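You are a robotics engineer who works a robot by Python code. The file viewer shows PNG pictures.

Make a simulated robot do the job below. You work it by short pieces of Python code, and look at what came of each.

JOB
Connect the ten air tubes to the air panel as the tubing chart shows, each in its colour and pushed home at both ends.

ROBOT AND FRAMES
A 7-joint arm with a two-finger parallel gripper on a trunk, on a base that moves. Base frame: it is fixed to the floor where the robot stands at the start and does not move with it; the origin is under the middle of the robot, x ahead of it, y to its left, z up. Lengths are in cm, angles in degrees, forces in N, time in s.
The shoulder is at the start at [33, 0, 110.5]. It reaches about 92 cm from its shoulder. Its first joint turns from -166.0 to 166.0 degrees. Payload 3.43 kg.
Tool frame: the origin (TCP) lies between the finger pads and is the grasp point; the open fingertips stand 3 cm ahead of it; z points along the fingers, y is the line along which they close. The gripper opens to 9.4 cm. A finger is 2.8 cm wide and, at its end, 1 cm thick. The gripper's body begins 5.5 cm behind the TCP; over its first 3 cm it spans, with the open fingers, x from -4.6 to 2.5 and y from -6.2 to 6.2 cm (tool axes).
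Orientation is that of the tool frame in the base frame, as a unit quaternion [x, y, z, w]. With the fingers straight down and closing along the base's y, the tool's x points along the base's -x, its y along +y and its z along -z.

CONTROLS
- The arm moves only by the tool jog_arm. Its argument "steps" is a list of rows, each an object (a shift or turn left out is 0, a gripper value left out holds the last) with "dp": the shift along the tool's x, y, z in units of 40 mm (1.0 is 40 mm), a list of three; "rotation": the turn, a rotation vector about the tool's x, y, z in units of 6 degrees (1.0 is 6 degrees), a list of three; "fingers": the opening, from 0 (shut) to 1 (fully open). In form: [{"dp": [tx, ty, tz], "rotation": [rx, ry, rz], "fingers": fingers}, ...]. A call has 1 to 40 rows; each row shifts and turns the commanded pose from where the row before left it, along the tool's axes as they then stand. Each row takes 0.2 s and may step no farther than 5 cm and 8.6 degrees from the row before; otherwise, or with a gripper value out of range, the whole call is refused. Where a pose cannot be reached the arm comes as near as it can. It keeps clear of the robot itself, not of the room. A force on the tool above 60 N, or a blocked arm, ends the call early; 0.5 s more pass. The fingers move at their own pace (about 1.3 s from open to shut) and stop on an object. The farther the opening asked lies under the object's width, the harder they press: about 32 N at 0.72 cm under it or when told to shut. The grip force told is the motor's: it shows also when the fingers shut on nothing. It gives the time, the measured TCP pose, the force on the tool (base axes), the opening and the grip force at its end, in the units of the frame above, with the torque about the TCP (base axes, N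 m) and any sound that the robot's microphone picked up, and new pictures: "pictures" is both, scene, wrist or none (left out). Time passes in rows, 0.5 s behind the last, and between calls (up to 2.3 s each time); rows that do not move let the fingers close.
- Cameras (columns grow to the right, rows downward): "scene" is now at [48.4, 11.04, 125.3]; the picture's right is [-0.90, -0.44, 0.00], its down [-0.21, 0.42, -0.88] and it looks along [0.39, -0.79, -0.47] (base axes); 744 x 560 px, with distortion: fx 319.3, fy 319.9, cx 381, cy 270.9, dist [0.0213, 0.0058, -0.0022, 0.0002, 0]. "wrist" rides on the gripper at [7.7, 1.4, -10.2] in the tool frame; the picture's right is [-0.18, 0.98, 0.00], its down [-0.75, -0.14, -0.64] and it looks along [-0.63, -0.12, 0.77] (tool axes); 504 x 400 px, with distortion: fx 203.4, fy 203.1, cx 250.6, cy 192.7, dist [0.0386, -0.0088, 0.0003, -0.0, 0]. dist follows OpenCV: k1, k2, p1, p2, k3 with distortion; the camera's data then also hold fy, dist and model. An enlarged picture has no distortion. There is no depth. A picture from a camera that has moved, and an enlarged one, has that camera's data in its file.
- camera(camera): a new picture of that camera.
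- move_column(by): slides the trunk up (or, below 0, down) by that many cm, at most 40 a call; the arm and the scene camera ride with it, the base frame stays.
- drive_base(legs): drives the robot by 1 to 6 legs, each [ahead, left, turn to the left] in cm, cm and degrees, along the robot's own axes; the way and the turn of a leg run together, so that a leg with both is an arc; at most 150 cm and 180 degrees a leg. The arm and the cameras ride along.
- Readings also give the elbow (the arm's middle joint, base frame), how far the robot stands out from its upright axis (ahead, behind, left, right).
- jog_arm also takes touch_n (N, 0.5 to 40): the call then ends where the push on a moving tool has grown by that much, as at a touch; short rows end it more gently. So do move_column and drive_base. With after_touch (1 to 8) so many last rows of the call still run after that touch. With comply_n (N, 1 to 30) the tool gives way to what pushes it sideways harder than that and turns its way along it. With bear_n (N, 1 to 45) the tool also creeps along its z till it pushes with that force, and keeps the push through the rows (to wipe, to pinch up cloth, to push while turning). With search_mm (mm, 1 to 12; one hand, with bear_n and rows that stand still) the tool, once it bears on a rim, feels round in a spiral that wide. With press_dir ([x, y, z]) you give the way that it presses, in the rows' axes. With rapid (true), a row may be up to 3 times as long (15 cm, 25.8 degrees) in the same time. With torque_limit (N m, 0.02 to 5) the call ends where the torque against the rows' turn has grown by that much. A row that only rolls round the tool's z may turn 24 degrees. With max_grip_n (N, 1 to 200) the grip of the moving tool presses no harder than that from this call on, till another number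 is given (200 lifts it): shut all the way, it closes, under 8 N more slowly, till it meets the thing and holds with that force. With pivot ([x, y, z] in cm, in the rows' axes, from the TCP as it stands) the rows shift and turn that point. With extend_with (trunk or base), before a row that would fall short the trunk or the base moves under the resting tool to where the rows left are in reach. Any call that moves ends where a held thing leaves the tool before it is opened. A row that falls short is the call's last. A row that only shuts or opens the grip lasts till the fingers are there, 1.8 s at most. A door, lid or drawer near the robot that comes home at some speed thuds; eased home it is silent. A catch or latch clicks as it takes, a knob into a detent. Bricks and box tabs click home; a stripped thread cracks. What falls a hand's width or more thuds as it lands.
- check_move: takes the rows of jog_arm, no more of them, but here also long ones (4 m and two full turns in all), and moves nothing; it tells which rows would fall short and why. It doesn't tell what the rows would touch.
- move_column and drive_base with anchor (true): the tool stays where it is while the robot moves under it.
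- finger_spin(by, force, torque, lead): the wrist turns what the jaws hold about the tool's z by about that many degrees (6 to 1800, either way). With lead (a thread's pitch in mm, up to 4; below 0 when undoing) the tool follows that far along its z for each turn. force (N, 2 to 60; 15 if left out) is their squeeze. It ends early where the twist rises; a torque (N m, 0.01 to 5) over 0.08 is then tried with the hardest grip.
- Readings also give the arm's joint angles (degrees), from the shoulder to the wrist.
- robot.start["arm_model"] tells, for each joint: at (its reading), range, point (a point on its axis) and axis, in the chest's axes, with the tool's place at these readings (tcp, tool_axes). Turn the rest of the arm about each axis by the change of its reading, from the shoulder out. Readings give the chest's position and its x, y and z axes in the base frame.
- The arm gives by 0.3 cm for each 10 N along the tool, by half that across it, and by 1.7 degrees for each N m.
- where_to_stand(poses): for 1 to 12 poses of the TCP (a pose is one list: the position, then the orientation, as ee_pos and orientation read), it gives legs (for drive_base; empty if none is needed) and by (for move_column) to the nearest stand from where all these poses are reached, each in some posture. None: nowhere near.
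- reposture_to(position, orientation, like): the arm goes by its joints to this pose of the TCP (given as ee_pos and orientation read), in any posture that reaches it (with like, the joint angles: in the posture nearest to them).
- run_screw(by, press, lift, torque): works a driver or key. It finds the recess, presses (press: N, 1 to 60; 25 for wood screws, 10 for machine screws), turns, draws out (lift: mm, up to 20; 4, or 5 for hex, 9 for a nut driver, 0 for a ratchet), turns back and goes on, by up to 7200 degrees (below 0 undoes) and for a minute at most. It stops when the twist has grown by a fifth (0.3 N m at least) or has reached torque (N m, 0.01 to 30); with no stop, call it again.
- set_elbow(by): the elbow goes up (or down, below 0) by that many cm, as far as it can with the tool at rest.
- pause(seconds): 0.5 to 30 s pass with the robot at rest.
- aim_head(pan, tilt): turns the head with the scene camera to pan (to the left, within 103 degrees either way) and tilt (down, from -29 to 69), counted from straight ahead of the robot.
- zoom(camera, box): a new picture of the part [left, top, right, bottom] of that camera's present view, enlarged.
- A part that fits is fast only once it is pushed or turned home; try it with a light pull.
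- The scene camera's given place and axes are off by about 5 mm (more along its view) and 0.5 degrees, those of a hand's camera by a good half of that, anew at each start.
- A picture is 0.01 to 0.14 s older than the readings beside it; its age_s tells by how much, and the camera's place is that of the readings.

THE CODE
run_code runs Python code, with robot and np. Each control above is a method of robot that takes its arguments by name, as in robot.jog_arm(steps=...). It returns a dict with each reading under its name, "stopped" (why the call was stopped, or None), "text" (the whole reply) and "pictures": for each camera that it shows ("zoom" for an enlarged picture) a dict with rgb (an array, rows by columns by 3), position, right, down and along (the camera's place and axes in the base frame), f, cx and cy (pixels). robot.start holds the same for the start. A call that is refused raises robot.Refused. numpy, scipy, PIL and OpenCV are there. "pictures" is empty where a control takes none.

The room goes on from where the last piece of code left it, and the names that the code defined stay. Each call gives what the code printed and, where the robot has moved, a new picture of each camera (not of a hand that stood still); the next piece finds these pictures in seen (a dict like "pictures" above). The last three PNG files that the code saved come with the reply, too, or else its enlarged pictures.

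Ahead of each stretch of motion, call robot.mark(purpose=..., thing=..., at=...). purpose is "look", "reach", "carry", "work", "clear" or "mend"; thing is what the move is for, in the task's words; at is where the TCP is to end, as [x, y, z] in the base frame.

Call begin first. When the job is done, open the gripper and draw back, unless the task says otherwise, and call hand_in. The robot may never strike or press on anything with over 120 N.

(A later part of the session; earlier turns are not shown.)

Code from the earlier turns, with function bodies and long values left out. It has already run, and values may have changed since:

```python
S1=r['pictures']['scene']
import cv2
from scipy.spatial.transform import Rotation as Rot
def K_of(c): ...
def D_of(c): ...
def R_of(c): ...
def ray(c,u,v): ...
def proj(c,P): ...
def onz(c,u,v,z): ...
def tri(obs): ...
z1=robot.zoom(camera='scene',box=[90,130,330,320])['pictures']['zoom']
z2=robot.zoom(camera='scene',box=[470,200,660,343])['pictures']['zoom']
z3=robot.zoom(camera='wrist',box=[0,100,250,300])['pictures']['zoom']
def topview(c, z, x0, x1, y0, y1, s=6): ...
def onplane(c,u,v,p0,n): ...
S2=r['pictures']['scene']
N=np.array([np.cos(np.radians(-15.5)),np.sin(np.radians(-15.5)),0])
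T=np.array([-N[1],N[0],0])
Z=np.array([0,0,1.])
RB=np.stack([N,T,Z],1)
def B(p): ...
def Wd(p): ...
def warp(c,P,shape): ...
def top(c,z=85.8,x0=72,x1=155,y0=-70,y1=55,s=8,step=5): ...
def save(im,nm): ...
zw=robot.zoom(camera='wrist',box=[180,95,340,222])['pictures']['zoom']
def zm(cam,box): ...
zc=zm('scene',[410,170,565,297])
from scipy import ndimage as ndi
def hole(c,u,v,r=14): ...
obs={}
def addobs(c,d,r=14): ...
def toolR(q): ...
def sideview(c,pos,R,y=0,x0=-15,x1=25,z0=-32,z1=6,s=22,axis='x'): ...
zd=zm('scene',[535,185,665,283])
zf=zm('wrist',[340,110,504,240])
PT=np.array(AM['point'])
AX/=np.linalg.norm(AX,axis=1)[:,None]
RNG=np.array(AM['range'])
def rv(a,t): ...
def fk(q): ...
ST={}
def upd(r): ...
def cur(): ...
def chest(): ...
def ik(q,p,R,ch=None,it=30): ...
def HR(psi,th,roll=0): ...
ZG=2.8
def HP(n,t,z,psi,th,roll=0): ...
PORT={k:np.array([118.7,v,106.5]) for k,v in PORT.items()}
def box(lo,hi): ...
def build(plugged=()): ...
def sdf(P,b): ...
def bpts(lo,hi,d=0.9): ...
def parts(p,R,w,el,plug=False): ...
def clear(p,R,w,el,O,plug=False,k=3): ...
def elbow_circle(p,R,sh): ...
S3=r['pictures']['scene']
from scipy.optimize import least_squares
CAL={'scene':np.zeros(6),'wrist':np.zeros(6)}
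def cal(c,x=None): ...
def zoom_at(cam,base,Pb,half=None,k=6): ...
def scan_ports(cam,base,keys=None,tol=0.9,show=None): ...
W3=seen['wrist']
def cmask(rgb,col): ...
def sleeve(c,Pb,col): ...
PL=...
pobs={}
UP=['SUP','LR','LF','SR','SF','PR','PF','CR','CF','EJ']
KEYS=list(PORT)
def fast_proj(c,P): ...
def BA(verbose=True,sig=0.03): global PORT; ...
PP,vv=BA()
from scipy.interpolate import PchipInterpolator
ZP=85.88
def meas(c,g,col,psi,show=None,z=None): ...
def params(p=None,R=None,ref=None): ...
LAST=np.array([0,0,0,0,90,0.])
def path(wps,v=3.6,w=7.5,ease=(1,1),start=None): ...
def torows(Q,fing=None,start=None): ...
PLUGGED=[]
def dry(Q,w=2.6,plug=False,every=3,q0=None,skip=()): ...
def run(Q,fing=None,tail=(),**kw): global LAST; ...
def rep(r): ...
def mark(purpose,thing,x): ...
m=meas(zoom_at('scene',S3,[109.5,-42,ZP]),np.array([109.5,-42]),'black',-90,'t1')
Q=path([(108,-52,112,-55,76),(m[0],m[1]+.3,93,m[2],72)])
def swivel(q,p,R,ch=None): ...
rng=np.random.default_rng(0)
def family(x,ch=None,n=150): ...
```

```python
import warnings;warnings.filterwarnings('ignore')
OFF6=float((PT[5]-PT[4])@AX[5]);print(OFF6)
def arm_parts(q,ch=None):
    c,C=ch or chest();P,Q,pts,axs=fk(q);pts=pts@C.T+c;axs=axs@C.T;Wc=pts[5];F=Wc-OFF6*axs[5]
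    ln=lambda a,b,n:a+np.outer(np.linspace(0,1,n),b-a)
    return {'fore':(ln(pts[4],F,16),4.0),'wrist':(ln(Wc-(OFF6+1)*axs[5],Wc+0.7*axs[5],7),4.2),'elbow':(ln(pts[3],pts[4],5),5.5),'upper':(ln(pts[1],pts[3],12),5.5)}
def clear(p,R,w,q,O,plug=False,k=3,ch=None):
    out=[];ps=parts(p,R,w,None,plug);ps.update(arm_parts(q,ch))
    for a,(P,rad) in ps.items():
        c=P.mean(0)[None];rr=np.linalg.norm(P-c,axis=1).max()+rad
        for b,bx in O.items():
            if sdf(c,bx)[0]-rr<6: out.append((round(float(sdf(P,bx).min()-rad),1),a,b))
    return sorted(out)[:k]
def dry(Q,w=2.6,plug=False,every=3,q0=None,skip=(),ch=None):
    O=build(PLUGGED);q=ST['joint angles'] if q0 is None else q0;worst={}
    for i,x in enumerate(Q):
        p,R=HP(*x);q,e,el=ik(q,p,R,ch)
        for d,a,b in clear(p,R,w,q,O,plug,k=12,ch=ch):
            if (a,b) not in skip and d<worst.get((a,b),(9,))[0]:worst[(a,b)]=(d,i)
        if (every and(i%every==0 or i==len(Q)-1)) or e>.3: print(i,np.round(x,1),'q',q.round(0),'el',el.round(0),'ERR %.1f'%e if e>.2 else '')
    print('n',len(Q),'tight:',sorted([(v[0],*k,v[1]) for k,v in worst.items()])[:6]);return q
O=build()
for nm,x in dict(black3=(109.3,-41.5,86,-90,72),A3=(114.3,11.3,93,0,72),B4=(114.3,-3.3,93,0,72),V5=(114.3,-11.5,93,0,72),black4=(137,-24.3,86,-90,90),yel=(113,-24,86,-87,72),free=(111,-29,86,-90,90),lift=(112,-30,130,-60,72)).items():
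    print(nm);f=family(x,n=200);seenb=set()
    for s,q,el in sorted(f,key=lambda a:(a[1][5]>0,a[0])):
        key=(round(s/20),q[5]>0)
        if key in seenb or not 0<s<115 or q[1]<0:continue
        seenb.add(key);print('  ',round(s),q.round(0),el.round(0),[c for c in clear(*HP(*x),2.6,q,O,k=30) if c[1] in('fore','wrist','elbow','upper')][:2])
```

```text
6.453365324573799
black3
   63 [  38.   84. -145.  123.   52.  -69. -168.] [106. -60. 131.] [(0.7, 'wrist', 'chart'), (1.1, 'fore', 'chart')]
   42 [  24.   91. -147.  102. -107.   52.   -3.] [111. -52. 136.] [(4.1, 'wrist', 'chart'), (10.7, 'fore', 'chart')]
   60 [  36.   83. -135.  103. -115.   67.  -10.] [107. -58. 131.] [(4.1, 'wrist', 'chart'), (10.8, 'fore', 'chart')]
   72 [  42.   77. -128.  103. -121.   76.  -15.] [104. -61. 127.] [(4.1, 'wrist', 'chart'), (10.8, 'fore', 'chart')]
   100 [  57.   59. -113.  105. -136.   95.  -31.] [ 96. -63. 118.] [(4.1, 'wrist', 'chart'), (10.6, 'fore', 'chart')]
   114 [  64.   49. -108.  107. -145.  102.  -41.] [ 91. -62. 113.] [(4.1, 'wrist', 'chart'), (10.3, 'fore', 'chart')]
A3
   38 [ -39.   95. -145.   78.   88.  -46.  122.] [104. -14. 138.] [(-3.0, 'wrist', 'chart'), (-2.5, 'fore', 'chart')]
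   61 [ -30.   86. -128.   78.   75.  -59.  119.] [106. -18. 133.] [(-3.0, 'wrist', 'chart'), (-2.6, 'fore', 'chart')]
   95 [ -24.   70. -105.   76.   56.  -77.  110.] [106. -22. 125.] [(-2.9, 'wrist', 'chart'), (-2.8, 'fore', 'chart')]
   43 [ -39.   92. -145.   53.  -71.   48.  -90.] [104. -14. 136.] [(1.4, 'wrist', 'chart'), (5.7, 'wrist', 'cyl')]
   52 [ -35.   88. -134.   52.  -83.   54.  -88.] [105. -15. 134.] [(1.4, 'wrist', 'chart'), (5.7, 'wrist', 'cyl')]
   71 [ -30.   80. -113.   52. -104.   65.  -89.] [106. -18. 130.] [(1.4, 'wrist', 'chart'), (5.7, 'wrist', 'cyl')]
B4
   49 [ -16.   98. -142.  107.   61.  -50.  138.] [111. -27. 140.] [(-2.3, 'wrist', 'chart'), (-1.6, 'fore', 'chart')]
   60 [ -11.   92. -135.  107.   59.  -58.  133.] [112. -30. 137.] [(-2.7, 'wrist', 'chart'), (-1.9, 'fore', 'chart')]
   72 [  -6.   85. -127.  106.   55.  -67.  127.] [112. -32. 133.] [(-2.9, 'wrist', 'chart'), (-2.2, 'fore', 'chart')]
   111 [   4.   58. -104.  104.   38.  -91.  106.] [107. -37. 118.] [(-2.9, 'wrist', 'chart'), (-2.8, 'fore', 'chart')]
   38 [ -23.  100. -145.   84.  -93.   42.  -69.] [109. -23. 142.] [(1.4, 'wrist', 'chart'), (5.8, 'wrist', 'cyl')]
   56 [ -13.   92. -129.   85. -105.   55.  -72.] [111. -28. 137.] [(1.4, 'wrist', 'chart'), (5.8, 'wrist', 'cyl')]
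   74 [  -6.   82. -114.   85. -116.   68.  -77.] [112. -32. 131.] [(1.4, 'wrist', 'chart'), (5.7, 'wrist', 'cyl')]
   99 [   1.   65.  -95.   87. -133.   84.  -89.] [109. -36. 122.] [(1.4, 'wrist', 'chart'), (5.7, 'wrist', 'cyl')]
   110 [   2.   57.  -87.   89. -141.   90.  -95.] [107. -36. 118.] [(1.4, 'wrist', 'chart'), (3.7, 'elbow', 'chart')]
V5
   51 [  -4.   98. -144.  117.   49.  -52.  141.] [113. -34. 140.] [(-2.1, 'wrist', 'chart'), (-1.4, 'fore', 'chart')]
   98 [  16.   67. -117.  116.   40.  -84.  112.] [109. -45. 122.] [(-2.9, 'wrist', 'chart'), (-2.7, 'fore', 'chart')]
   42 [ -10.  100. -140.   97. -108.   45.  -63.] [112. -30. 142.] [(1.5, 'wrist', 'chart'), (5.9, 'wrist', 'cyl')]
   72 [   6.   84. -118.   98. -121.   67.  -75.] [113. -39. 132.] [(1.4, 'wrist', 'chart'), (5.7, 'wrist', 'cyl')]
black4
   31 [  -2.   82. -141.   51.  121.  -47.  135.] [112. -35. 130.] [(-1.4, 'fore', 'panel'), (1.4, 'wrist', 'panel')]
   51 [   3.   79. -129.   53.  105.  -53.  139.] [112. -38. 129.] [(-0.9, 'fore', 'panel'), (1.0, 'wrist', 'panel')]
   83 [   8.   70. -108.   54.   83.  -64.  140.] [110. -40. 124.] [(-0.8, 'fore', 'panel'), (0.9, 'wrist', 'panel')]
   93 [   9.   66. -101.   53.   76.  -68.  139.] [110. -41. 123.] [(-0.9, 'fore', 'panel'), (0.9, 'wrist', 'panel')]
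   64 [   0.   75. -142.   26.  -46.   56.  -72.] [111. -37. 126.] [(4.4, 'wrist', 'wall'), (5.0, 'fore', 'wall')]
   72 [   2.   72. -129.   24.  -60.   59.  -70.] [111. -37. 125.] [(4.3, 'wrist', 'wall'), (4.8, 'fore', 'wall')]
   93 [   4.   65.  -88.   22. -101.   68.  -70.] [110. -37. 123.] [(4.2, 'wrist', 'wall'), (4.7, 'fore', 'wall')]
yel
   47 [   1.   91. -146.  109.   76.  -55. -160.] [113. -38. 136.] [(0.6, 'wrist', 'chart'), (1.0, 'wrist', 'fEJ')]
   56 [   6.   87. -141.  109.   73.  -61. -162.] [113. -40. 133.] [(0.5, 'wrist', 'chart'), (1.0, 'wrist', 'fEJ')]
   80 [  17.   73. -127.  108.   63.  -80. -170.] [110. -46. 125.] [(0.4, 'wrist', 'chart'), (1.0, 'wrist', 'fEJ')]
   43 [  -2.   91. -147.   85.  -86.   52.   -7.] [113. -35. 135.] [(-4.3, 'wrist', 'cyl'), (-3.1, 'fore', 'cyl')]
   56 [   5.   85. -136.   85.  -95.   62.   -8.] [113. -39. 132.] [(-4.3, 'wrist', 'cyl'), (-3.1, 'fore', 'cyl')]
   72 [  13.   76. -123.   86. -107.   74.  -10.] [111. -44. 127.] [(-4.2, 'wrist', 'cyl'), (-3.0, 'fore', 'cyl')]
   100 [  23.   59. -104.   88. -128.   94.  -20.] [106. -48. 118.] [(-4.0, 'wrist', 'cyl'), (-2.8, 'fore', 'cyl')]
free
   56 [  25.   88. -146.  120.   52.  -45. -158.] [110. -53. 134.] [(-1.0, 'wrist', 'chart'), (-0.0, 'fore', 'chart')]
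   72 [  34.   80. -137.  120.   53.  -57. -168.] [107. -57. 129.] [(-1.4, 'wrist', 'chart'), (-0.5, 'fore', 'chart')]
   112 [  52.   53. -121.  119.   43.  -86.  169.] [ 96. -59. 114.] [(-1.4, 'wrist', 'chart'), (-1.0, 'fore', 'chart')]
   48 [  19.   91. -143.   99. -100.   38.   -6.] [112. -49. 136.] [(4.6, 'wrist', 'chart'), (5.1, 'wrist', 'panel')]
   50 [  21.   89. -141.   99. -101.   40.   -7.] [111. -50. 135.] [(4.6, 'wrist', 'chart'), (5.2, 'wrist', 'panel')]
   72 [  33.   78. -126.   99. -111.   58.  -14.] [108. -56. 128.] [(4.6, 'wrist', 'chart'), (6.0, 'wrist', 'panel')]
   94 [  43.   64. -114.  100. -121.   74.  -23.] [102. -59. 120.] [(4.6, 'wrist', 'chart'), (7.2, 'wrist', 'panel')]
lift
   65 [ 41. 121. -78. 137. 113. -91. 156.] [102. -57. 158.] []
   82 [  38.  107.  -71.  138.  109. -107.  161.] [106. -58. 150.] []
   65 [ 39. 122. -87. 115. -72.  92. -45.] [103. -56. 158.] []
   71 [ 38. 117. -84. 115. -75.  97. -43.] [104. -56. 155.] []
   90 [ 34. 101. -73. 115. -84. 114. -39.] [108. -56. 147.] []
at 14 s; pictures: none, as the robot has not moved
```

```python
x=(111,-48,112,-85,72);p,R=HP(*x)
qg,e,el=ik([45,100,-120,125,-100,70,-15],p,R);print(qg,e,el,swivel(qg,p,R))
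c,C=chest();q0=ST['joint angles']
for s in np.linspace(0,1,11):
    q=q0+s*(qg-q0);P,Qm,pts,axs=fk(q);P=c+C@P;Qm=C@Qm
    print(round(s,1),P.round(0),Qm[:,2].round(1),(c+C@pts[3]).round(0),clear(P,Qm,9.4,q,O,k=1))
dry(path([(m[0],m[1],93,-91,72)],start=np.array(x+(0,))),q0=qg)
```

```text
[  55.82  114.77 -114.09  122.18  -90.54   72.39  -32.32] 0.00018533600078046047 [ 98.   -65.49 152.3 ] 56.44491259237774
0.0 [100. -71. 140.] [-0.  0. -1.] [ 70. -75. 145.] []
0.1 [110. -73. 141.] [ 0.3 -0.2 -0.9] [ 73. -75. 146.] []
0.2 [120. -72. 145.] [ 0.6 -0.3 -0.7] [ 76. -75. 147.] []
0.3 [127. -67. 150.] [ 0.9 -0.2 -0.4] [ 79. -75. 147.] []
0.4 [132. -58. 154.] [ 1.  -0.  -0.1] [ 83. -74. 148.] []
0.5 [132. -46. 154.] [ 0.9  0.4 -0. ] [ 86. -73. 149.] []
0.6 [128. -35. 148.] [ 0.7  0.7 -0.1] [ 88. -72. 149.] []
0.7 [121. -29. 138.] [ 0.4  0.8 -0.4] [ 91. -71. 150.] []
0.8 [115. -30. 127.] [ 0.1  0.6 -0.8] [ 94. -69. 151.] []
0.9 [111. -37. 118.] [-0.   0.2 -1. ] [ 96. -67. 152.] [(6.3, 'fing', 'chart')]
1.0 [111. -47. 115.] [ 0.  -0.3 -1. ] [ 98. -65. 152.] []
0 [110.9 -47.6 110.7 -85.4  72.    0. ] q [  54.  113. -116.  122.  -92.   72.  -30.] el [ 99. -65. 151.] 
3 [110.1 -44.7 102.  -88.2  72.    0. ] q [  46.  103. -124.  119. -102.   71.  -18.] el [104. -63. 144.] 
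6 [109.3 -42.1  94.  -90.7  72.    0. ] q [  39.   92. -129.  112. -109.   71.  -10.] el [106. -60. 137.] 
7 [109.3 -41.8  93.  -91.   72.    0. ] q [  39.   91. -130.  111. -110.   71.  -10.] el [107. -60. 136.] 
n 8 tight: [(4.1, 'wrist', 'chart', 7), (5.1, 'flange', 'chart', 7), (7.0, 'cam', 'chart', 4), (7.1, 'fing', 'table', 7)]
at 14 s; pictures: none, as the robot has not moved
```

```python
x=(111,-48,115,-85,72);p,R=HP(*x)
qg,e,el=ik([45,105,-115,125,-100,75,-15],p,R);print(qg)
mark('reach','black tube for valve 3 B',x)
try:
    r=upd(robot.reposture_to(position=Wd(p).tolist(),orientation=Rot.from_matrix(RB@R).as_quat().tolist(),like=qg.tolist()));LAST=np.array(x+(0,));rep(r)
except robot.Refused as e: print('refused',e)
```

```text
[  58.61  116.05 -108.89  122.6   -87.5    75.66  -34.75]
stop: None | at [111.05 -47.93 114.87 -84.92  71.95   0.09] | F [ 1.32 -0.26 -0.1 ] M [-0.03 -0.01  0.01] | grip 9.41 0.1 | q [  58.5  115.9 -109.   122.6  -87.7   75.8  -34.6] el [ 96. -66. 153.]
at 22 s; pictures: scene, wrist
```

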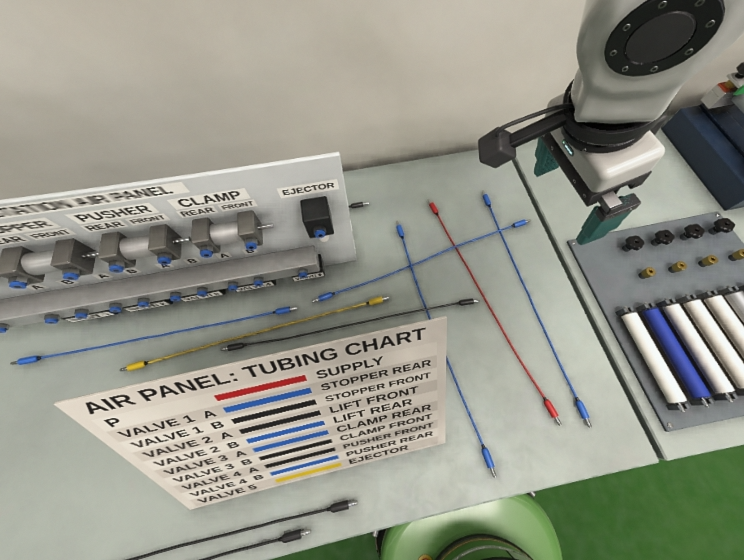

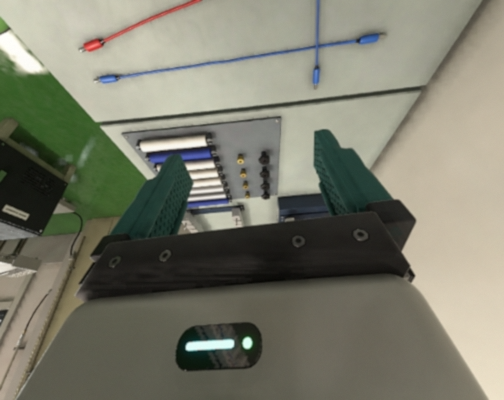

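```python
def add_plugs(cam,base,keys):
    for k in keys:
        p=PP[k];c=zoom_at(cam,base,p,k=4)
        if c is None: continue
        h=sleeve(c,p,PL[k][1])
        if h is not None: pobs[k].append((c,*h))
add_plugs('wrist',seen['wrist'],['rf','b4f','b4r','b2r'])
x=(109.25,-41.6,90,-92,72);Q=path([x]);dry(Q,every=0)
mark('reach','black tube for valve 3 B',(109.25,-41.6,ZP,-92,72))
r=run(Q,{0:3.2})
Wc=robot.camera(camera='wrist')['pictures']['wrist']
add_plugs('wrist',Wc,['rf','b4f','b4r','b2r','rr'])
PP,vv=BA()
c=zoom_at('wrist',Wc,[109.25,-41.8,ZP],k=3);save(c['rgb'],'t2');print(meas(c,np.array([109.25,-41.8]),'black',-90,'t1'))
```

```text
n 9 tight: [(3.4, 'wrist', 'chart', 8), (4.1, 'fing', 'table', 8), (5.3, 'flange', 'chart', 7), (7.2, 'cam', 'chart', 4)]
stop: None | at [109.26 -41.79  90.18 -91.8   71.81   0.05] | F [ 0.56 -0.16 -0.2 ] M [-0.01  0.05  0.01] | grip 3.15 0.0 | q [  41.    84.2 -128.1  108.1 -114.3   74.2  -11.2] el [106. -61. 132.]
   ["joints allow a turn about the tool's z of: [220.0, -170.0]"]
scene [ 0.3   0.36 -0.21  0.19  0.18  0.1 ] [0.13 0.18 0.19 0.12 0.07 0.07]
wrist [ 0.16  0.28 -0.06  0.07  0.02  0.3 ] [0.11 0.15 0.15 0.12 0.08 0.07]
n0,n1,slope,z0,z1,zplug [118.26 118.28   0.35  93.06 106.05  85.93] [0.09 0.09 0.16 0.16 0.17 0.16]
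{'SUP': 44.08, 'LR': 36.29, 'LF': 29.9, 'SR': 24.11, 'SF': 17.73, 'PR': 11.94, 'PF': 5.53, 'CR': -0.25, 'CF': -6.65, 'EJ': -16.84, 'P': 39.09, 'A1': 31.4, 'B1': 26.8, 'A2': 21.4, 'B2': 16.81, 'A3': 11.42, 'B3': 6.82, 'A4': 1.45, 'B4': -3.14, 'V5': -11.35} 0.141
rms 0.035 worst [('b3r', 4, array([ 0.14, -0.  ])), ('b2r', 3, array([-0.14, -0.02])), ('rf', 6, array([-0.02, -0.12])), ('b2l', 4, array([-0.1 ,  0.05]))]
[109.27 -41.46 -96.25   4.3    1.15]
at 25 s; pictures: scene, wrist, t2.png, t1.png
```

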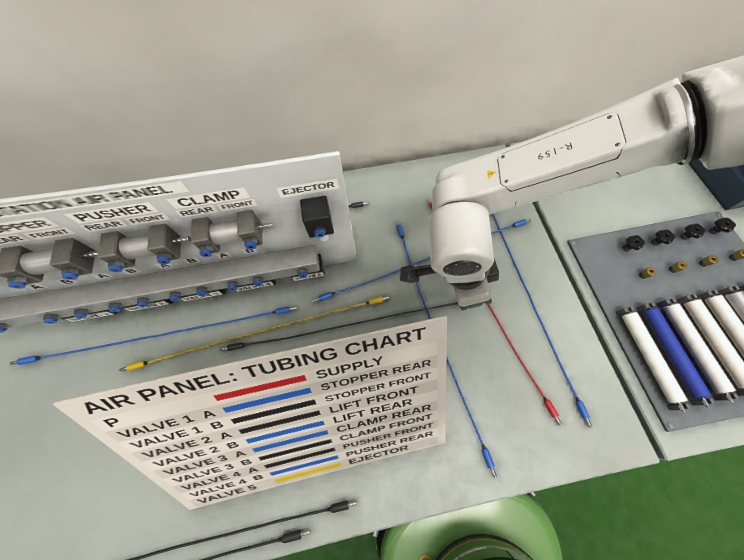

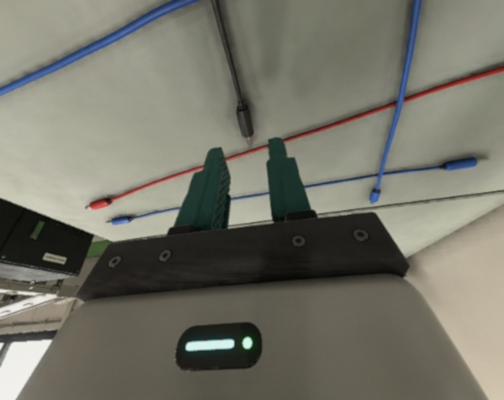

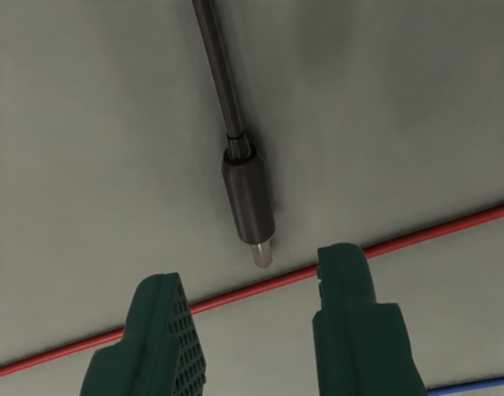

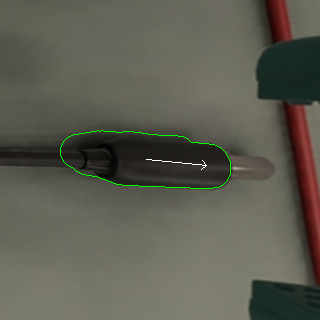

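```python
Q=np.array([(109.2,-41.55,z,-93,72,0) for z in (88.6,87.3,86.7,86.4,86.15,85.9,85.7,85.5)])
r=run(Q,touch_n=3)
```

```text
stop: stopped in row 8: the force on the tool changed by as much as was asked; the commanded pose now lies on the row's line, as far along as the tool got | at [109.03 -41.35  85.66 -93.04  72.03  -0.03] | F [-0.37  0.21  1.2 ] M [ 0.01 -0.02  0.03] | grip 3.15 0.0 | q [  39.5   79.2 -130.7  102.1 -117.2   71.6  -10.8] el [105. -60. 129.]
   ["joints allow a turn about the tool's z of: [230.0, -170.0]", "stopped in row 8: the force on the tool changed by as much as was asked; the commanded pose now lies on the row's line, as far along as the tool got"]
at 28 s; pictures: scene, wrist
```

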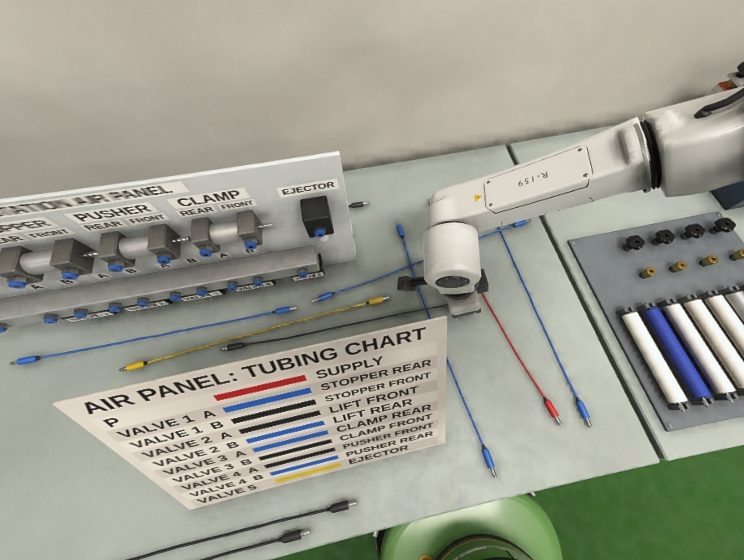

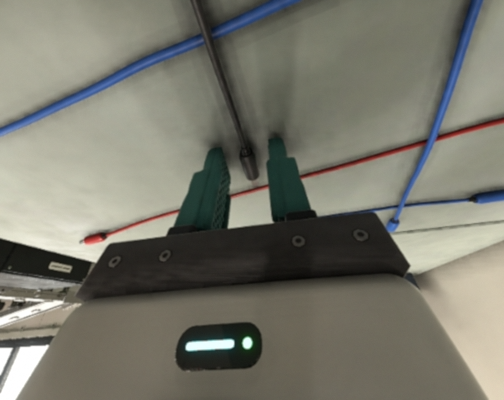

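```python
r=upd(robot.jog_arm(steps=[{'fingers':0.0}]));rep(r)
def look_grip(nm='t1',box=(190,105,320,208)):
    c=zm('wrist',box);save((255*(c['rgb']/255.)**0.7).astype('u1'),nm);return c
cg=look_grip()
```

```text
stop: None | at [108.99 -41.35  85.67 -93.2   72.03  -0.01] | F [ 0.49 -1.01  1.5 ] M [-0.01 -0.    0.02] | grip 1.0 32.2 | q [  39.5   79.2 -130.7  102.2 -117.3   71.6  -10.6] el [105. -60. 129.]
   ['mean force: [-0.33, 0.31, 1.51]', "joints allow a turn about the tool's z of: [230.0, -170.0]"]
at 30 s; pictures: scene, wrist, t1.png
```

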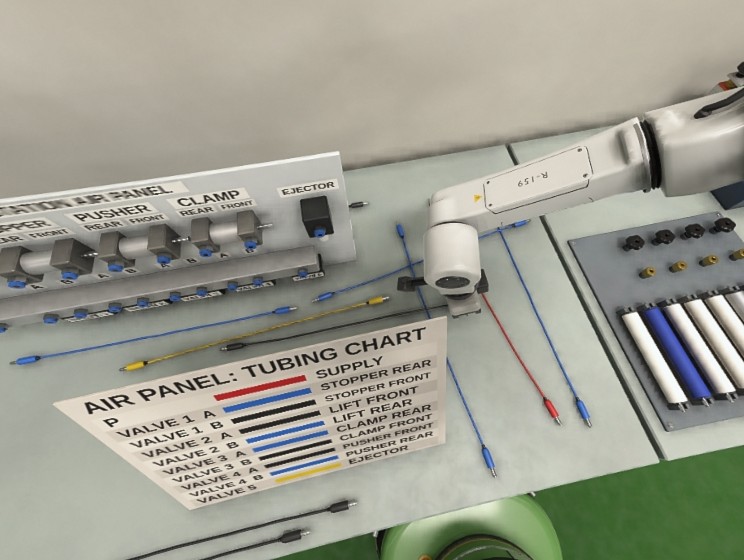

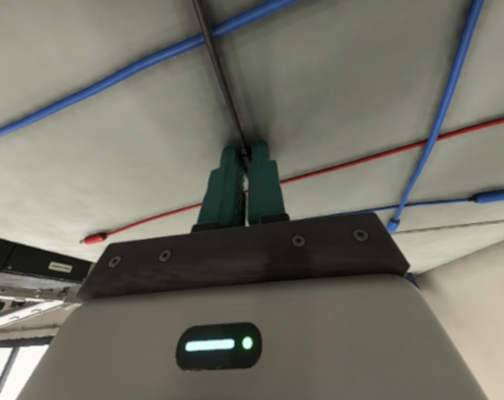

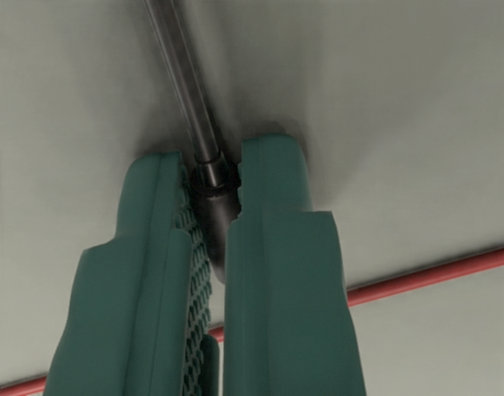

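```python
ZP=85.72;ZT=85.12
x=(114,-42,116,-80,72)
Q=path([(110,-43,96,-92,72),x]);dry(Q,every=0);print(robot.check_move(steps=torows(Q))['text'])
mark('carry','black tube to valve 3 B',(116.5,6.8,93,0,72))
r=run(Q)
Sc=robot.camera(camera='scene')['pictures']['scene']
c=zoom_at('scene',Sc,params()[:3],k=6);save(c['rgb'],'t1');cg=look_grip('t2')
```

```text
n 11 tight: [(1.3, 'fing', 'table', 0), (3.9, 'wrist', 'chart', 0), (5.8, 'flange', 'chart', 1)]
every row is in reach
stop: None | at [114.15 -42.3  115.92 -80.07  72.25   0.05] | F [ 0.13 -0.48  0.  ] M [-0.02 -0.01  0.  ] | grip 1.0 31.8 | q [  50.8  108.8 -102.   117.6  -88.8   85.4  -35. ] el [101. -64. 149.]
   ["joints allow a turn about the tool's z of: [200.0, -130.0]"]
at 33 s; pictures: scene, wrist, t1.png, t2.png
```

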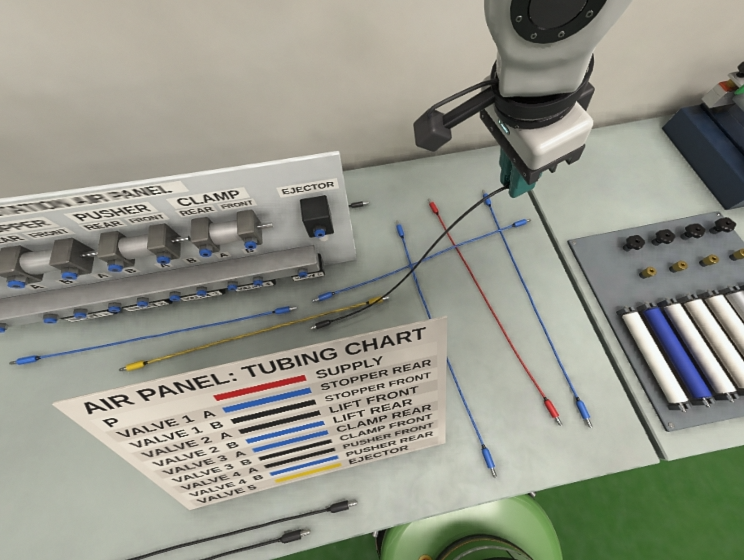

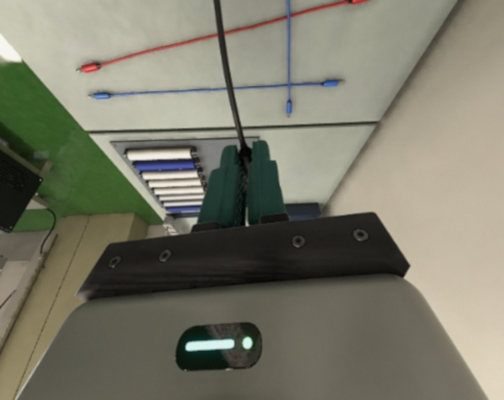

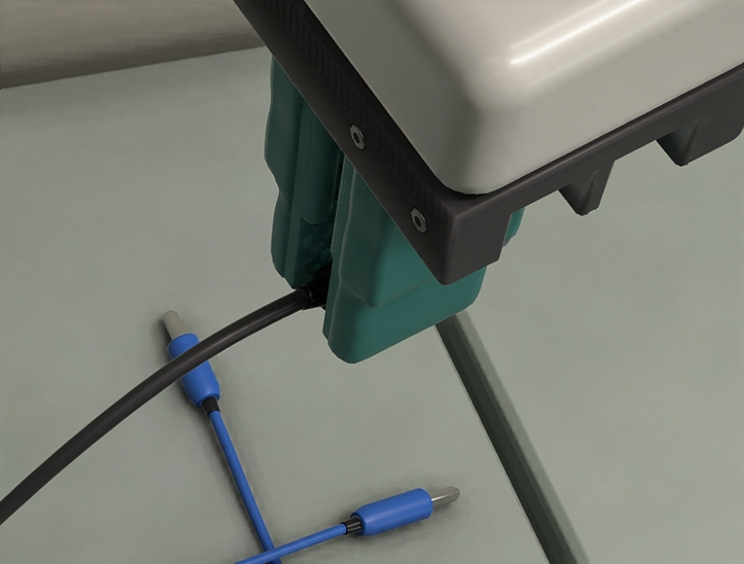

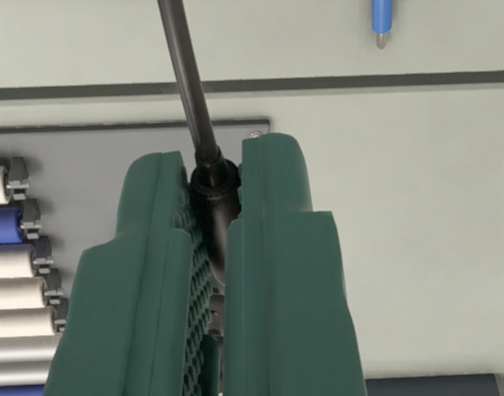

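```python
cs=cal(Sc);g=params()[:3]
tail=B(onz(cs,329,324,ZP));print('tail rear',tail,B(onz(cs,311,329,ZP)))
d=(tail-g)*[1,1,0];d/=np.linalg.norm(d);nn=np.cross(d,Z)
zt=zm('scene',[300,170,530,343]);save(zt['rgb'],'t1')
pts=[B(onplane(cs,u,v,Wd(g),Wd(nn))) for u,v in [(502,190),(485,198),(468,210),(450,228),(432,247),(415,268),(398,287),(385,298),(368,308),(350,316),(329,324)]]
print(np.array(pts),np.linalg.norm(np.diff(pts,axis=0),axis=1).sum())
```

```text
tail rear [110.36 -13.99  85.72] [110.09 -10.41  85.72]
[[113.88 -40.3  115.76]
 [113.6  -38.24 115.13]
 [113.36 -36.42 113.5 ]
 [113.12 -34.66 110.17]
 [112.86 -32.69 105.99]
 [112.58 -30.63 100.07]
 [112.23 -28.01  93.75]
 [111.91 -25.58  90.07]
 [111.44 -22.1   87.49]
 [110.94 -18.34  86.29]
 [110.36 -13.99  85.72]] 43.33030550911034
at 33 s; pictures: t1.png
```

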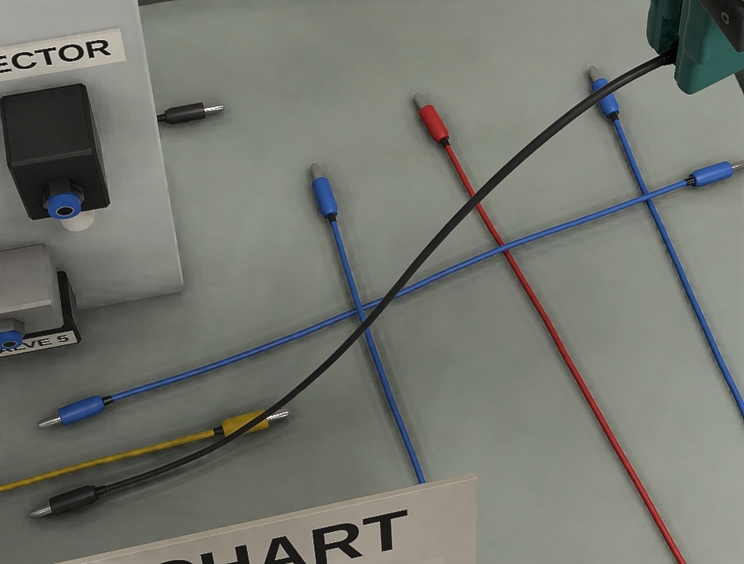

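```python
import inspect
def BA(verbose=True,sig=0.02,extra=None):
    global PORT
    pk=[k for k in pobs if len(pobs[k])>=2]
    views={}
    def vid(c): return views.setdefault(tuple(np.round(c['position'],3)),len(views))
    items=[(('port',k),c,u,v,vid(c)) for k in obs for c,u,v in obs[k] if c is not zf]+[(('plug',k),c,u,v,vid(c)) for k in pk for c,u,v in pobs[k]]
    nv=len(views)
    Rs=np.array([R_of(i[1]) for i in items]);Os=np.array([i[1]['position'] for i in items]);isw=np.array([i[1]['rgb'].shape[1]!=744 for i in items]).astype(int)
    uv=np.array([[(i[2]-i[1]['cx'])/i[1]['f'],(i[3]-i[1]['cy'])/i[1]['f']] for i in items]);vi=np.array([i[4] for i in items])
    idx=np.array([KEYS.index(i[0][1]) if i[0][0]=='port' else 20+pk.index(i[0][1]) for i in items]);wt=np.where(idx<20,sig,0.1)
    isup=np.array([k in UP for k in KEYS])
    x0=np.r_[CAL['scene'],CAL['wrist'],[118.3,118.3,0,93,106,85.8],[PORT[k][1] for k in KEYS],np.array([PL[k][0][:2] for k in pk]).ravel(),np.zeros(6*nv)]
    def pts(x):
        n0,n1,sl,z0,z1,zp=x[12:18];t=x[18:38]
        P=np.stack([np.where(isup,n1,n0)+sl*t/100,t,np.where(isup,z1,z0)],1)
        Q=x[38:38+2*len(pk)].reshape(-1,2);return np.vstack([P,np.c_[Q,np.full(len(pk),zp)]])
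    def res(x,raw=False):
        P=pts(x)[idx]@RB.T;cx=x[:12].reshape(2,6);vv=x[38+2*len(pk):].reshape(nv,6)
        q=np.einsum('nij,nj->ni',Rs,P-Os-vv[vi,:3])-cx[isw,:3]
        q=Rot.from_rotvec(np.radians(cx[isw,3:]+vv[vi,3:])).apply(q)
        e=(q[:,:2]/q[:,2:]-uv)*q[:,2:]
        if raw:return e
        return np.r_[(e/(wt+0.0004*q[:,2])[:,None]).ravel(),x[:3]/.5,x[3:6]/.5,x[6:9]/.3,x[9:12]/.3,(vv[:,:3]/.07).ravel(),(vv[:,3:]/.1).ravel(),(x[17]-85.75)/.1,(x[12]-x[13])/.03,(x[16]-x[15]-13)/.03]
    s=least_squares(res,x0,loss='soft_l1');x=s.x
    CAL['scene']=x[:6].copy();CAL['wrist']=x[6:12].copy();P=pts(x);PORT={k:P[i] for i,k in enumerate(KEYS)}
    sd=np.sqrt(np.diag(np.linalg.pinv(s.jac.T@s.jac)));e=res(x,True)
    if verbose:
        print('scene',x[:6],sd[:6]);print('wrist',x[6:12],sd[6:12]);print('n0,n1,slope,z0,z1,zplug',x[12:18],sd[12:18]);print({k:round(float(PORT[k][1]),2) for k in KEYS},sd[18:38].mean().round(3))
        print('rms',np.sqrt((e**2).mean()).round(3),'worst',[(items[i][0][1],int(vi[i]),e[i]) for i in np.argsort(-np.linalg.norm(e,axis=1))[:4]])
    return {k:P[20+i] for i,k in enumerate(pk)},x[38+2*len(pk):].reshape(nv,6)
PP,vv=BA()
c1,c2,c3=cal(S1),cal(S2),cal(S3)
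print('TL',B(tri([(c1,329,186),(c2,405,314),(c3,55,405)])[0]),'TR',B(tri([(c1,512,168),(c2,703,254),(c3,447,317)])[0]))
print('BL',B(tri([(c1,366,354),(c2,419,459),(c3,191,509)])[0]),'BR',B(tri([(c1,539,300),(c2,644,402),(c3,446,441)])[0]))
print('panel TR',B(tri([(c1,427,138),(c2,574,133),(c3,339,153)])[0]))
```

```text
scene [ 0.39  0.55 -0.19  0.08  0.21  0.08] [0.18 0.19 0.17 0.13 0.09 0.11]
wrist [0.24 0.19 0.08 0.09 0.15 0.23] [0.19 0.16 0.14 0.17 0.16 0.11]
n0,n1,slope,z0,z1,zplug [118.23 118.24   0.36  92.97 105.97  85.78] [0.13 0.14 0.23 0.12 0.13 0.09]
{'SUP': 44.08, 'LR': 36.29, 'LF': 29.89, 'SR': 24.09, 'SF': 17.7, 'PR': 11.9, 'PF': 5.51, 'CR': -0.29, 'CF': -6.69, 'EJ': -16.89, 'P': 39.09, 'A1': 31.39, 'B1': 26.8, 'A2': 21.4, 'B2': 16.8, 'A3': 11.4, 'B3': 6.8, 'A4': 1.41, 'B4': -3.19, 'V5': -11.39} 0.172
rms 0.027 worst [('b3r', 3, array([0.13, 0.  ])), ('b2r', 1, array([-0.11,  0.03])), ('b2r', 4, array([-0.1 , -0.03])), ('b2r', 7, array([ 0.07, -0.06]))]
TL [100.43  11.5  111.62] TR [100.93 -30.54 111.38]
BL [85.39 11.28 85.63] BR [ 86.01 -30.93  85.33]
panel TR [123.63 -21.92 115.94]
at 33 s; pictures: none, as the robot has not moved
```

```python
def build(plugged=()):
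    O={'table':box([77,-200,81],[147.5,200,ZT]),'wall':box([147.5,-200,0],[160,200,250]),'panel':box([123.6,-22.1,85],[125,48,116]),'pfoot':box([123.6,-22.3,85],[133,48,85.8]),'gusset':box([124,-20,85],[131,-18,100]),
       'manifold':box([119.6,-15,85],[125,42.3,95.5]),'cyl':box([119.6,-19.6,103],[125,47,109]),'foot':box([86,-31,85],[105,11.6,85.5])}
    a=np.array([85.9,-9.6,85.2]);b=np.array([100.9,-9.6,111.5]);u=(b-a)/np.linalg.norm(b-a)
    O['chart']=((a+b)/2,np.stack([u,[0,1,0],np.cross(u,[0,1,0])],1),np.array([np.linalg.norm(b-a)/2,21.2,0.3]))
    for k,p in PORT.items():
        O['f'+k]=box(p-[0,.8,.8],p+[1.5,.8,.8])
        if k in plugged: O['plug'+k]=box(p-[3.6,.6,.6],p+[0,.6,.6])
    return O
Q1=path([(114,-37,132.5,-65,72)]);q=dry(Q1,plug=72,w=1.2)
Q2=path([(113,-22,122,-62,72),(112.3,0,101,-58,72),(112.6,5,95,-40,72),(114.2,6.8,93,0,72)],start=Q1[-1]);dry(Q2,plug=72,w=1.2,q0=q)
Q=np.vstack([Q1,Q2]);print(robot.check_move(steps=torows(Q)[:40])['text'])
```

```text
0 [114.1 -41.9 117.3 -78.8  72.2   0. ] q [  51.  110. -101.  118.  -88.   86.  -36.] el [101. -64. 150.] 
3 [114.1 -39.  126.2 -70.7  72.1   0. ] q [ 51. 117. -90. 117. -78.  91. -45.] el [100. -62. 155.] 
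6 [114.  -37.  132.5 -65.   72.    0. ] q [ 51. 122. -83. 113. -72.  95. -52.] el [ 99. -61. 158.] 
n 7 tight: []
0 [113.9 -35.7 131.7 -64.7  72.    0. ] q [ 49. 121. -84. 114. -73.  94. -50.] el [100. -60. 158.] 
3 [113.3 -27.1 125.9 -63.   72.    0. ] q [ 31. 118. -94. 113. -76.  90. -38.] el [106. -53. 156.] 
6 [112.9 -19.  119.5 -61.5  72.    0. ] q [  15.  112. -103.  107.  -81.   88.  -30.] el [110. -44. 151.] 
9 [112.6 -11.3 112.5 -60.7  72.    0. ] q [   1.  105. -109.   96.  -85.   86.  -27.] el [112. -36. 146.] 
12 [112.3  -3.9 105.2 -59.4  72.    0. ] q [ -12.   96. -114.   82.  -89.   83.  -28.] el [112. -28. 140.] 
15 [112.4   2.9  97.5 -51.1  72.    0. ] q [ -23.   87. -116.   64.  -93.   79.  -39.] el [109. -21. 134.] 
18 [112.9   5.8  94.1 -29.5  72.    0. ] q [ -27.   84. -118.   61.  -98.   72.  -57.] el [107. -19. 132.] 
21 [113.8   6.7  93.1  -7.9  72.    0. ] q [ -25.   84. -119.   63. -102.   65.  -75.] el [108. -20. 132.] 
23 [114.2   6.8  93.   -0.   72.    0. ] q [ -24.   85. -120.   65. -103.   62.  -82.] el [108. -21. 133.] 
n 24 tight: [(0.9, 'pin', 'fB3', 23), (1.0, 'cam', 'chart', 19), (1.9, 'wrist', 'chart', 20), (2.1, 'body', 'fPF', 15), (2.2, 'pin', 'manifold', 23), (2.7, 'box', 'fPF', 16)]
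every row is in reach
at 33 s; pictures: scene, wrist
```

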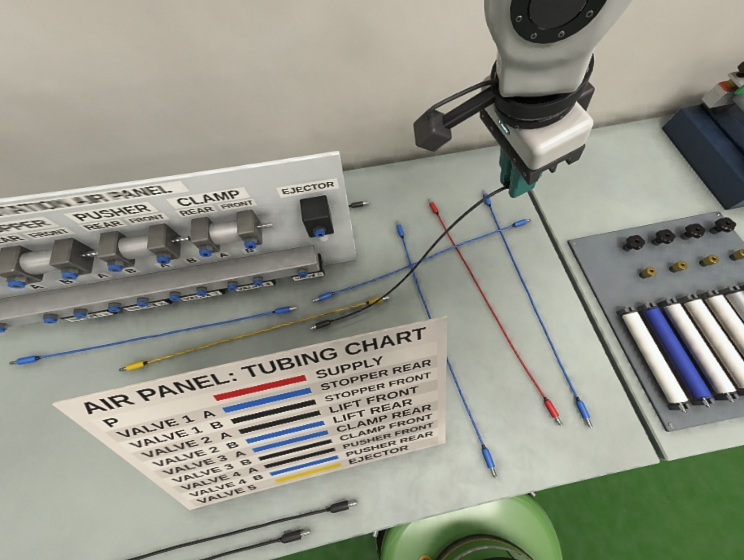

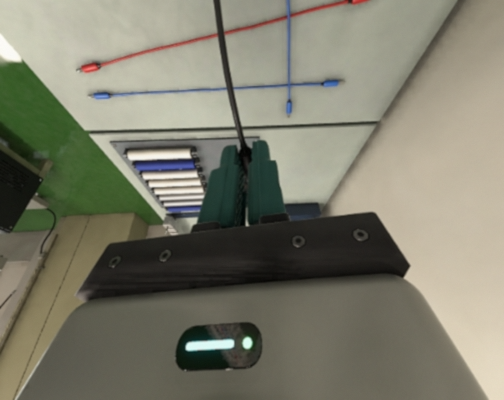

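```python
r=run(Q1)
Sa=robot.camera(camera='scene')['pictures']['scene'];save(Sa['rgb'],'t1')
Q2=path([(113,-22,122,-62,72),(112.5,0,101,-58,72)]);dry(Q2,plug=72,w=1.2,every=0)
if not r['stopped']: r=run(Q2)
```

```text
stop: None | at [114.02 -36.83 132.51 -65.2   71.83  -0.42] | F [0.06 1.26 0.  ] M [-0.02 -0.01 -0.02] | grip 1.0 32.2 | q [ 48.7 115.1 -79.  112.8 -76.3 101.9 -49.8] el [101. -61. 155.]
   ["joints allow a turn about the tool's z of: [50.0, -120.0]"]
n 16 tight: [(3.1, 'body', 'cyl', 15), (3.3, 'cam', 'chart', 15), (3.5, 'body', 'fPF', 15), (3.7, 'fing', 'fCF', 12), (3.7, 'fing', 'fCR', 14), (3.9, 'body', 'chart', 15)]
stop: None | at [112.46   0.16 101.32 -57.68  72.21   0.17] | F [-0.35  0.52 -0.2 ] M [ 0.   -0.01  0.  ] | grip 1.0 32.0 | q [ -17.1   87.2 -109.4   71.1  -96.4   85.6  -32.1] el [110. -25. 135.]
   ["joints allow a turn about the tool's z of: [210.0, -140.0]"]
at 39 s; pictures: scene, wrist, t1.png
```

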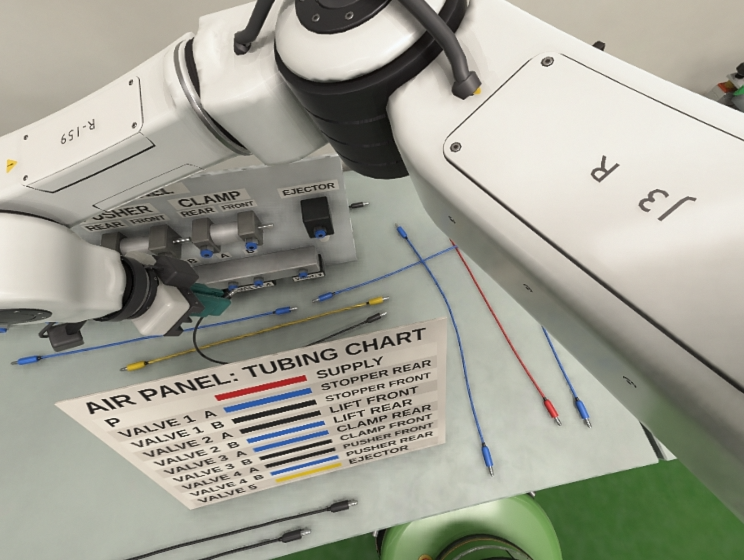

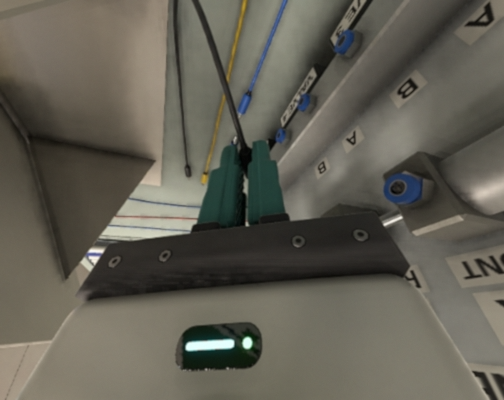

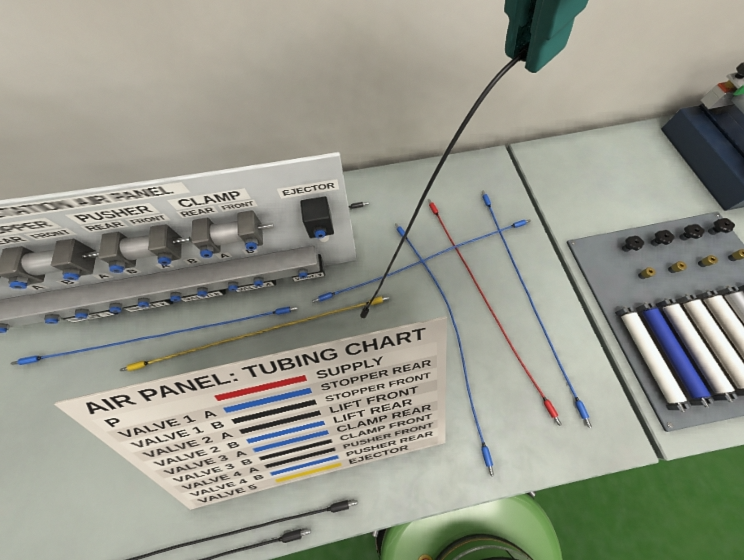

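```python
Wc=seen['wrist'];cw=cal(Wc)
a=B(onz(cw,155,160,85.5));print(a,[B(onplane(cw,u,v,Wd(a),T)) for u,v in [(30,137),(65,280)]])
g=scan_ports('wrist',Wc,['V5','B4','A4','PF','B3','CR'],show='t1');print([x[0] for x in g])
for k,c,u,v in g: print(k,np.array([u,v])-proj(cal(c),Wd(PORT[k]))[0],c['f']/((Wd(PORT[k])-c['position'])@c['along']))
c=zoom_at('scene',seen['scene'],params()[:3],k=6);save((255*(c['rgb']/255.)**0.7).astype('u1'),'t2');cs1=c
cg=look_grip('t3')
```

```text
[103.85 -21.63  85.5 ] [array([ 87.1 , -21.63,  85.87]), array([ 98.06, -21.63, 105.74])]
['B4', 'A4', 'PF', 'B3']
B4 [0.59 4.75] 50.26357726993518
A4 [1.18 5.53] 59.34152813658559
PF [ 3.81 15.79] 118.34947554103928
B3 [2.53 7.43] 75.4517448007855
at 39 s; pictures: t1.png, t2.png, t3.png
```

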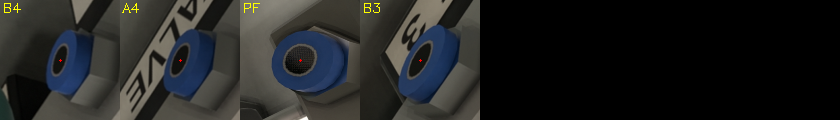

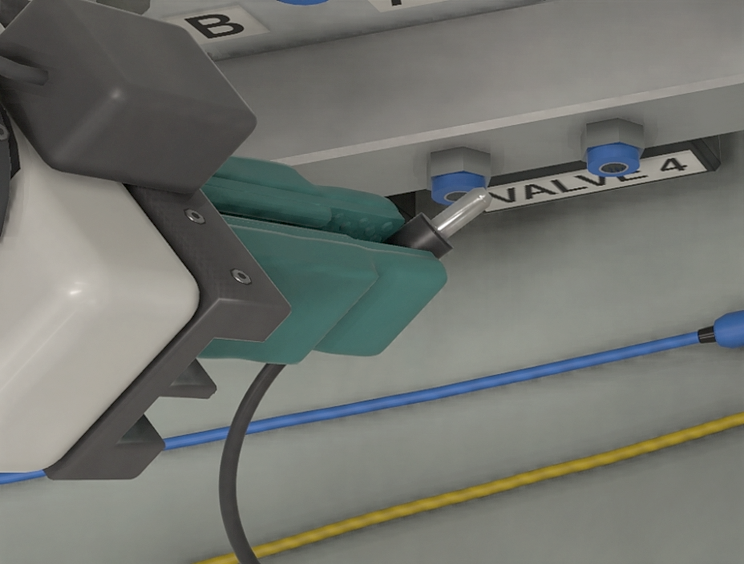

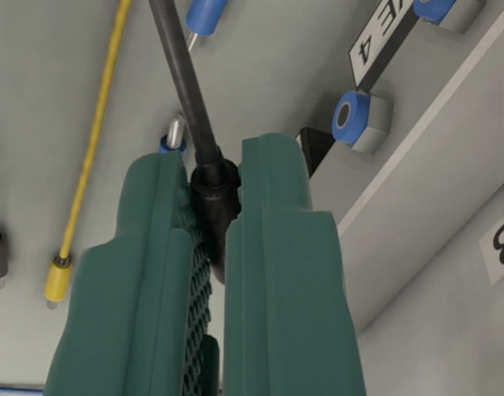

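```python
for k,c,u,v in g: obs[k].append((c,u,v))
PP,vv=BA()
def intool(c,u,v,y=0):
    p,R=cur();P=B(onplane(cal(c),u,v,Wd(p+y*R[:,1]),Wd(R[:,1])));return R.T@(P-p)
def inplug(c,u,v,th=72):
    L=intool(c,u,v)-[0,0,ZG];t=np.radians(th);return np.array([-L[0]*np.sin(t)+L[2]*np.cos(t),-L[0]*np.cos(t)-L[2]*np.sin(t)])  # ahead, up
print('tip',inplug(cs1,488,193),'base',inplug(cs1,437,230))
print('sleeve rear',inplug(cg,214,177),'boot end',inplug(cg,208,158))
_b=build
def build(plugged=()):
    O=_b(plugged)
    a=np.array([103.9,85.5]);b=np.array([98.1,105.7]);u=(b-a)/np.linalg.norm(b-a);U=np.array([u[0],0,u[1]]);V=np.cross(U,[0,1,0])
    for t in(-21.6,2.4):
        m=(a+b)/2;c=np.array([m[0],t,m[1]])+V*1.5
        O['rib%d'%t]=(c,np.stack([U,[0,1,0],V],1),np.array([10.5,.3,1.5]))
    return O
print(build()['rib2'])
Q=path([(113.3,4.8,95,-42,72),(114.3,6.8,93,0,72)]);dry(Q,plug=72,w=1.2,every=2)
```

```text
scene [ 0.39  0.51 -0.21  0.09  0.22  0.06] [0.16 0.18 0.16 0.13 0.09 0.1 ]
wrist [0.24 0.11 0.08 0.17 0.14 0.22] [0.15 0.13 0.14 0.14 0.13 0.1 ]
n0,n1,slope,z0,z1,zplug [118.25 118.25   0.41  93.   106.    85.78] [0.12 0.12 0.21 0.11 0.12 0.09]
{'SUP': 44.09, 'LR': 36.29, 'LF': 29.89, 'SR': 24.09, 'SF': 17.7, 'PR': 11.9, 'PF': 5.5, 'CR': -0.3, 'CF': -6.69, 'EJ': -16.89, 'P': 39.1, 'A1': 31.4, 'B1': 26.8, 'A2': 21.4, 'B2': 16.8, 'A3': 11.4, 'B3': 6.8, 'A4': 1.41, 'B4': -3.19, 'V5': -11.38} 0.149
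rms 0.027 worst [('b3r', 4, array([0.12, 0.  ])), ('b2r', 1, array([-0.12,  0.03])), ('b2r', 5, array([-0.1 , -0.03])), ('b2r', 8, array([ 0.07, -0.05]))]
tip [ 3.41 -0.01] base [1.93 0.08]
sleeve rear [-0.21 -0.65] boot end [-0.77 -0.6 ]
(array([99.56,  2.4 , 95.19]), array([[-0.28,  0.  , -0.96],
       [ 0.  ,  1.  ,  0.  ],
       [ 0.96,  0.  , -0.28]]), array([10.5,  0.3,  1.5]))
0 [112.6   1.1 100.1 -55.3  72.2   0.1] q [ -19.   86. -110.   69.  -97.   84.  -35.] el [110. -24. 134.] 
2 [113.3   4.7  95.1 -42.9  72.    0. ] q [ -25.   81. -111.   58. -101.   79.  -49.] el [107. -20. 131.] 
4 [113.7   5.8  93.9 -28.9  72.    0. ] q [ -25.   81. -113.   59. -103.   74.  -60.] el [107. -20. 131.] 
6 [114.1   6.5  93.2 -14.8  72.    0. ] q [ -24.   81. -114.   61. -105.   70.  -72.] el [108. -21. 131.] 
8 [114.3   6.8  93.   -2.5  72.    0. ] q [ -23.   82. -115.   64. -107.   66.  -81.] el [108. -22. 131.] 
9 [114.3   6.8  93.    0.   72.    0. ] q [ -22.   82. -115.   65. -107.   65.  -83.] el [108. -22. 131.] 
n 10 tight: [(0.8, 'pin', 'fB3', 8), (1.6, 'cam', 'chart', 6), (1.7, 'body', 'fPF', 1), (2.1, 'box', 'fPF', 2), (2.1, 'pin', 'manifold', 8), (2.2, 'wrist', 'chart', 7)]
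at 39 s; pictures: none, as the robot has not moved
```

```python
Q=path([(113.3,4.8,95,-42,72),(114.15,6.8,93,0,72)],v=2.5,w=6)
r=run(Q)
Wc=robot.camera(camera='wrist')['pictures']['wrist'];Sc=robot.camera(camera='scene')['pictures']['scene']
g=scan_ports('wrist',Wc,['A2','B2','A3','B3','A4','B4','V5'],show='t1');print([x[0] for x in g])
for k,c,u,v in g: print(k,B(onplane(cal(c),u,v,Wd(PORT[k]),N))-PORT[k])
c=zoom_at('scene',Sc,PORT['B3']-[1,0,0],k=8);save((255*(c['rgb']/255.)**0.7).astype('u1'),'t2');cs1=c
cg=look_grip('t3')
```

```text
stop: None | at [114.24   6.91  92.94  -0.32  71.66   0.11] | F [ 0.69  0.5  -0.2 ] M [0.   0.   0.02] | grip 1.0 32.1 | q [ -22.4   82.  -115.3   64.9 -106.9   64.6  -82.5] el [109. -22. 131.]
   ["joints allow a turn about the tool's z of: [280.0, -90.0]"]
['A2', 'B2', 'A3', 'B4', 'V5']
A2 [-0.   -0.07  0.05]
B2 [ 0.   -0.02  0.06]
A3 [-0.    0.04  0.07]
B4 [-0.    0.19  0.08]
V5 [-0.    0.28  0.09]
at 42 s; pictures: scene, wrist, t1.png, t2.png, t3.png
```

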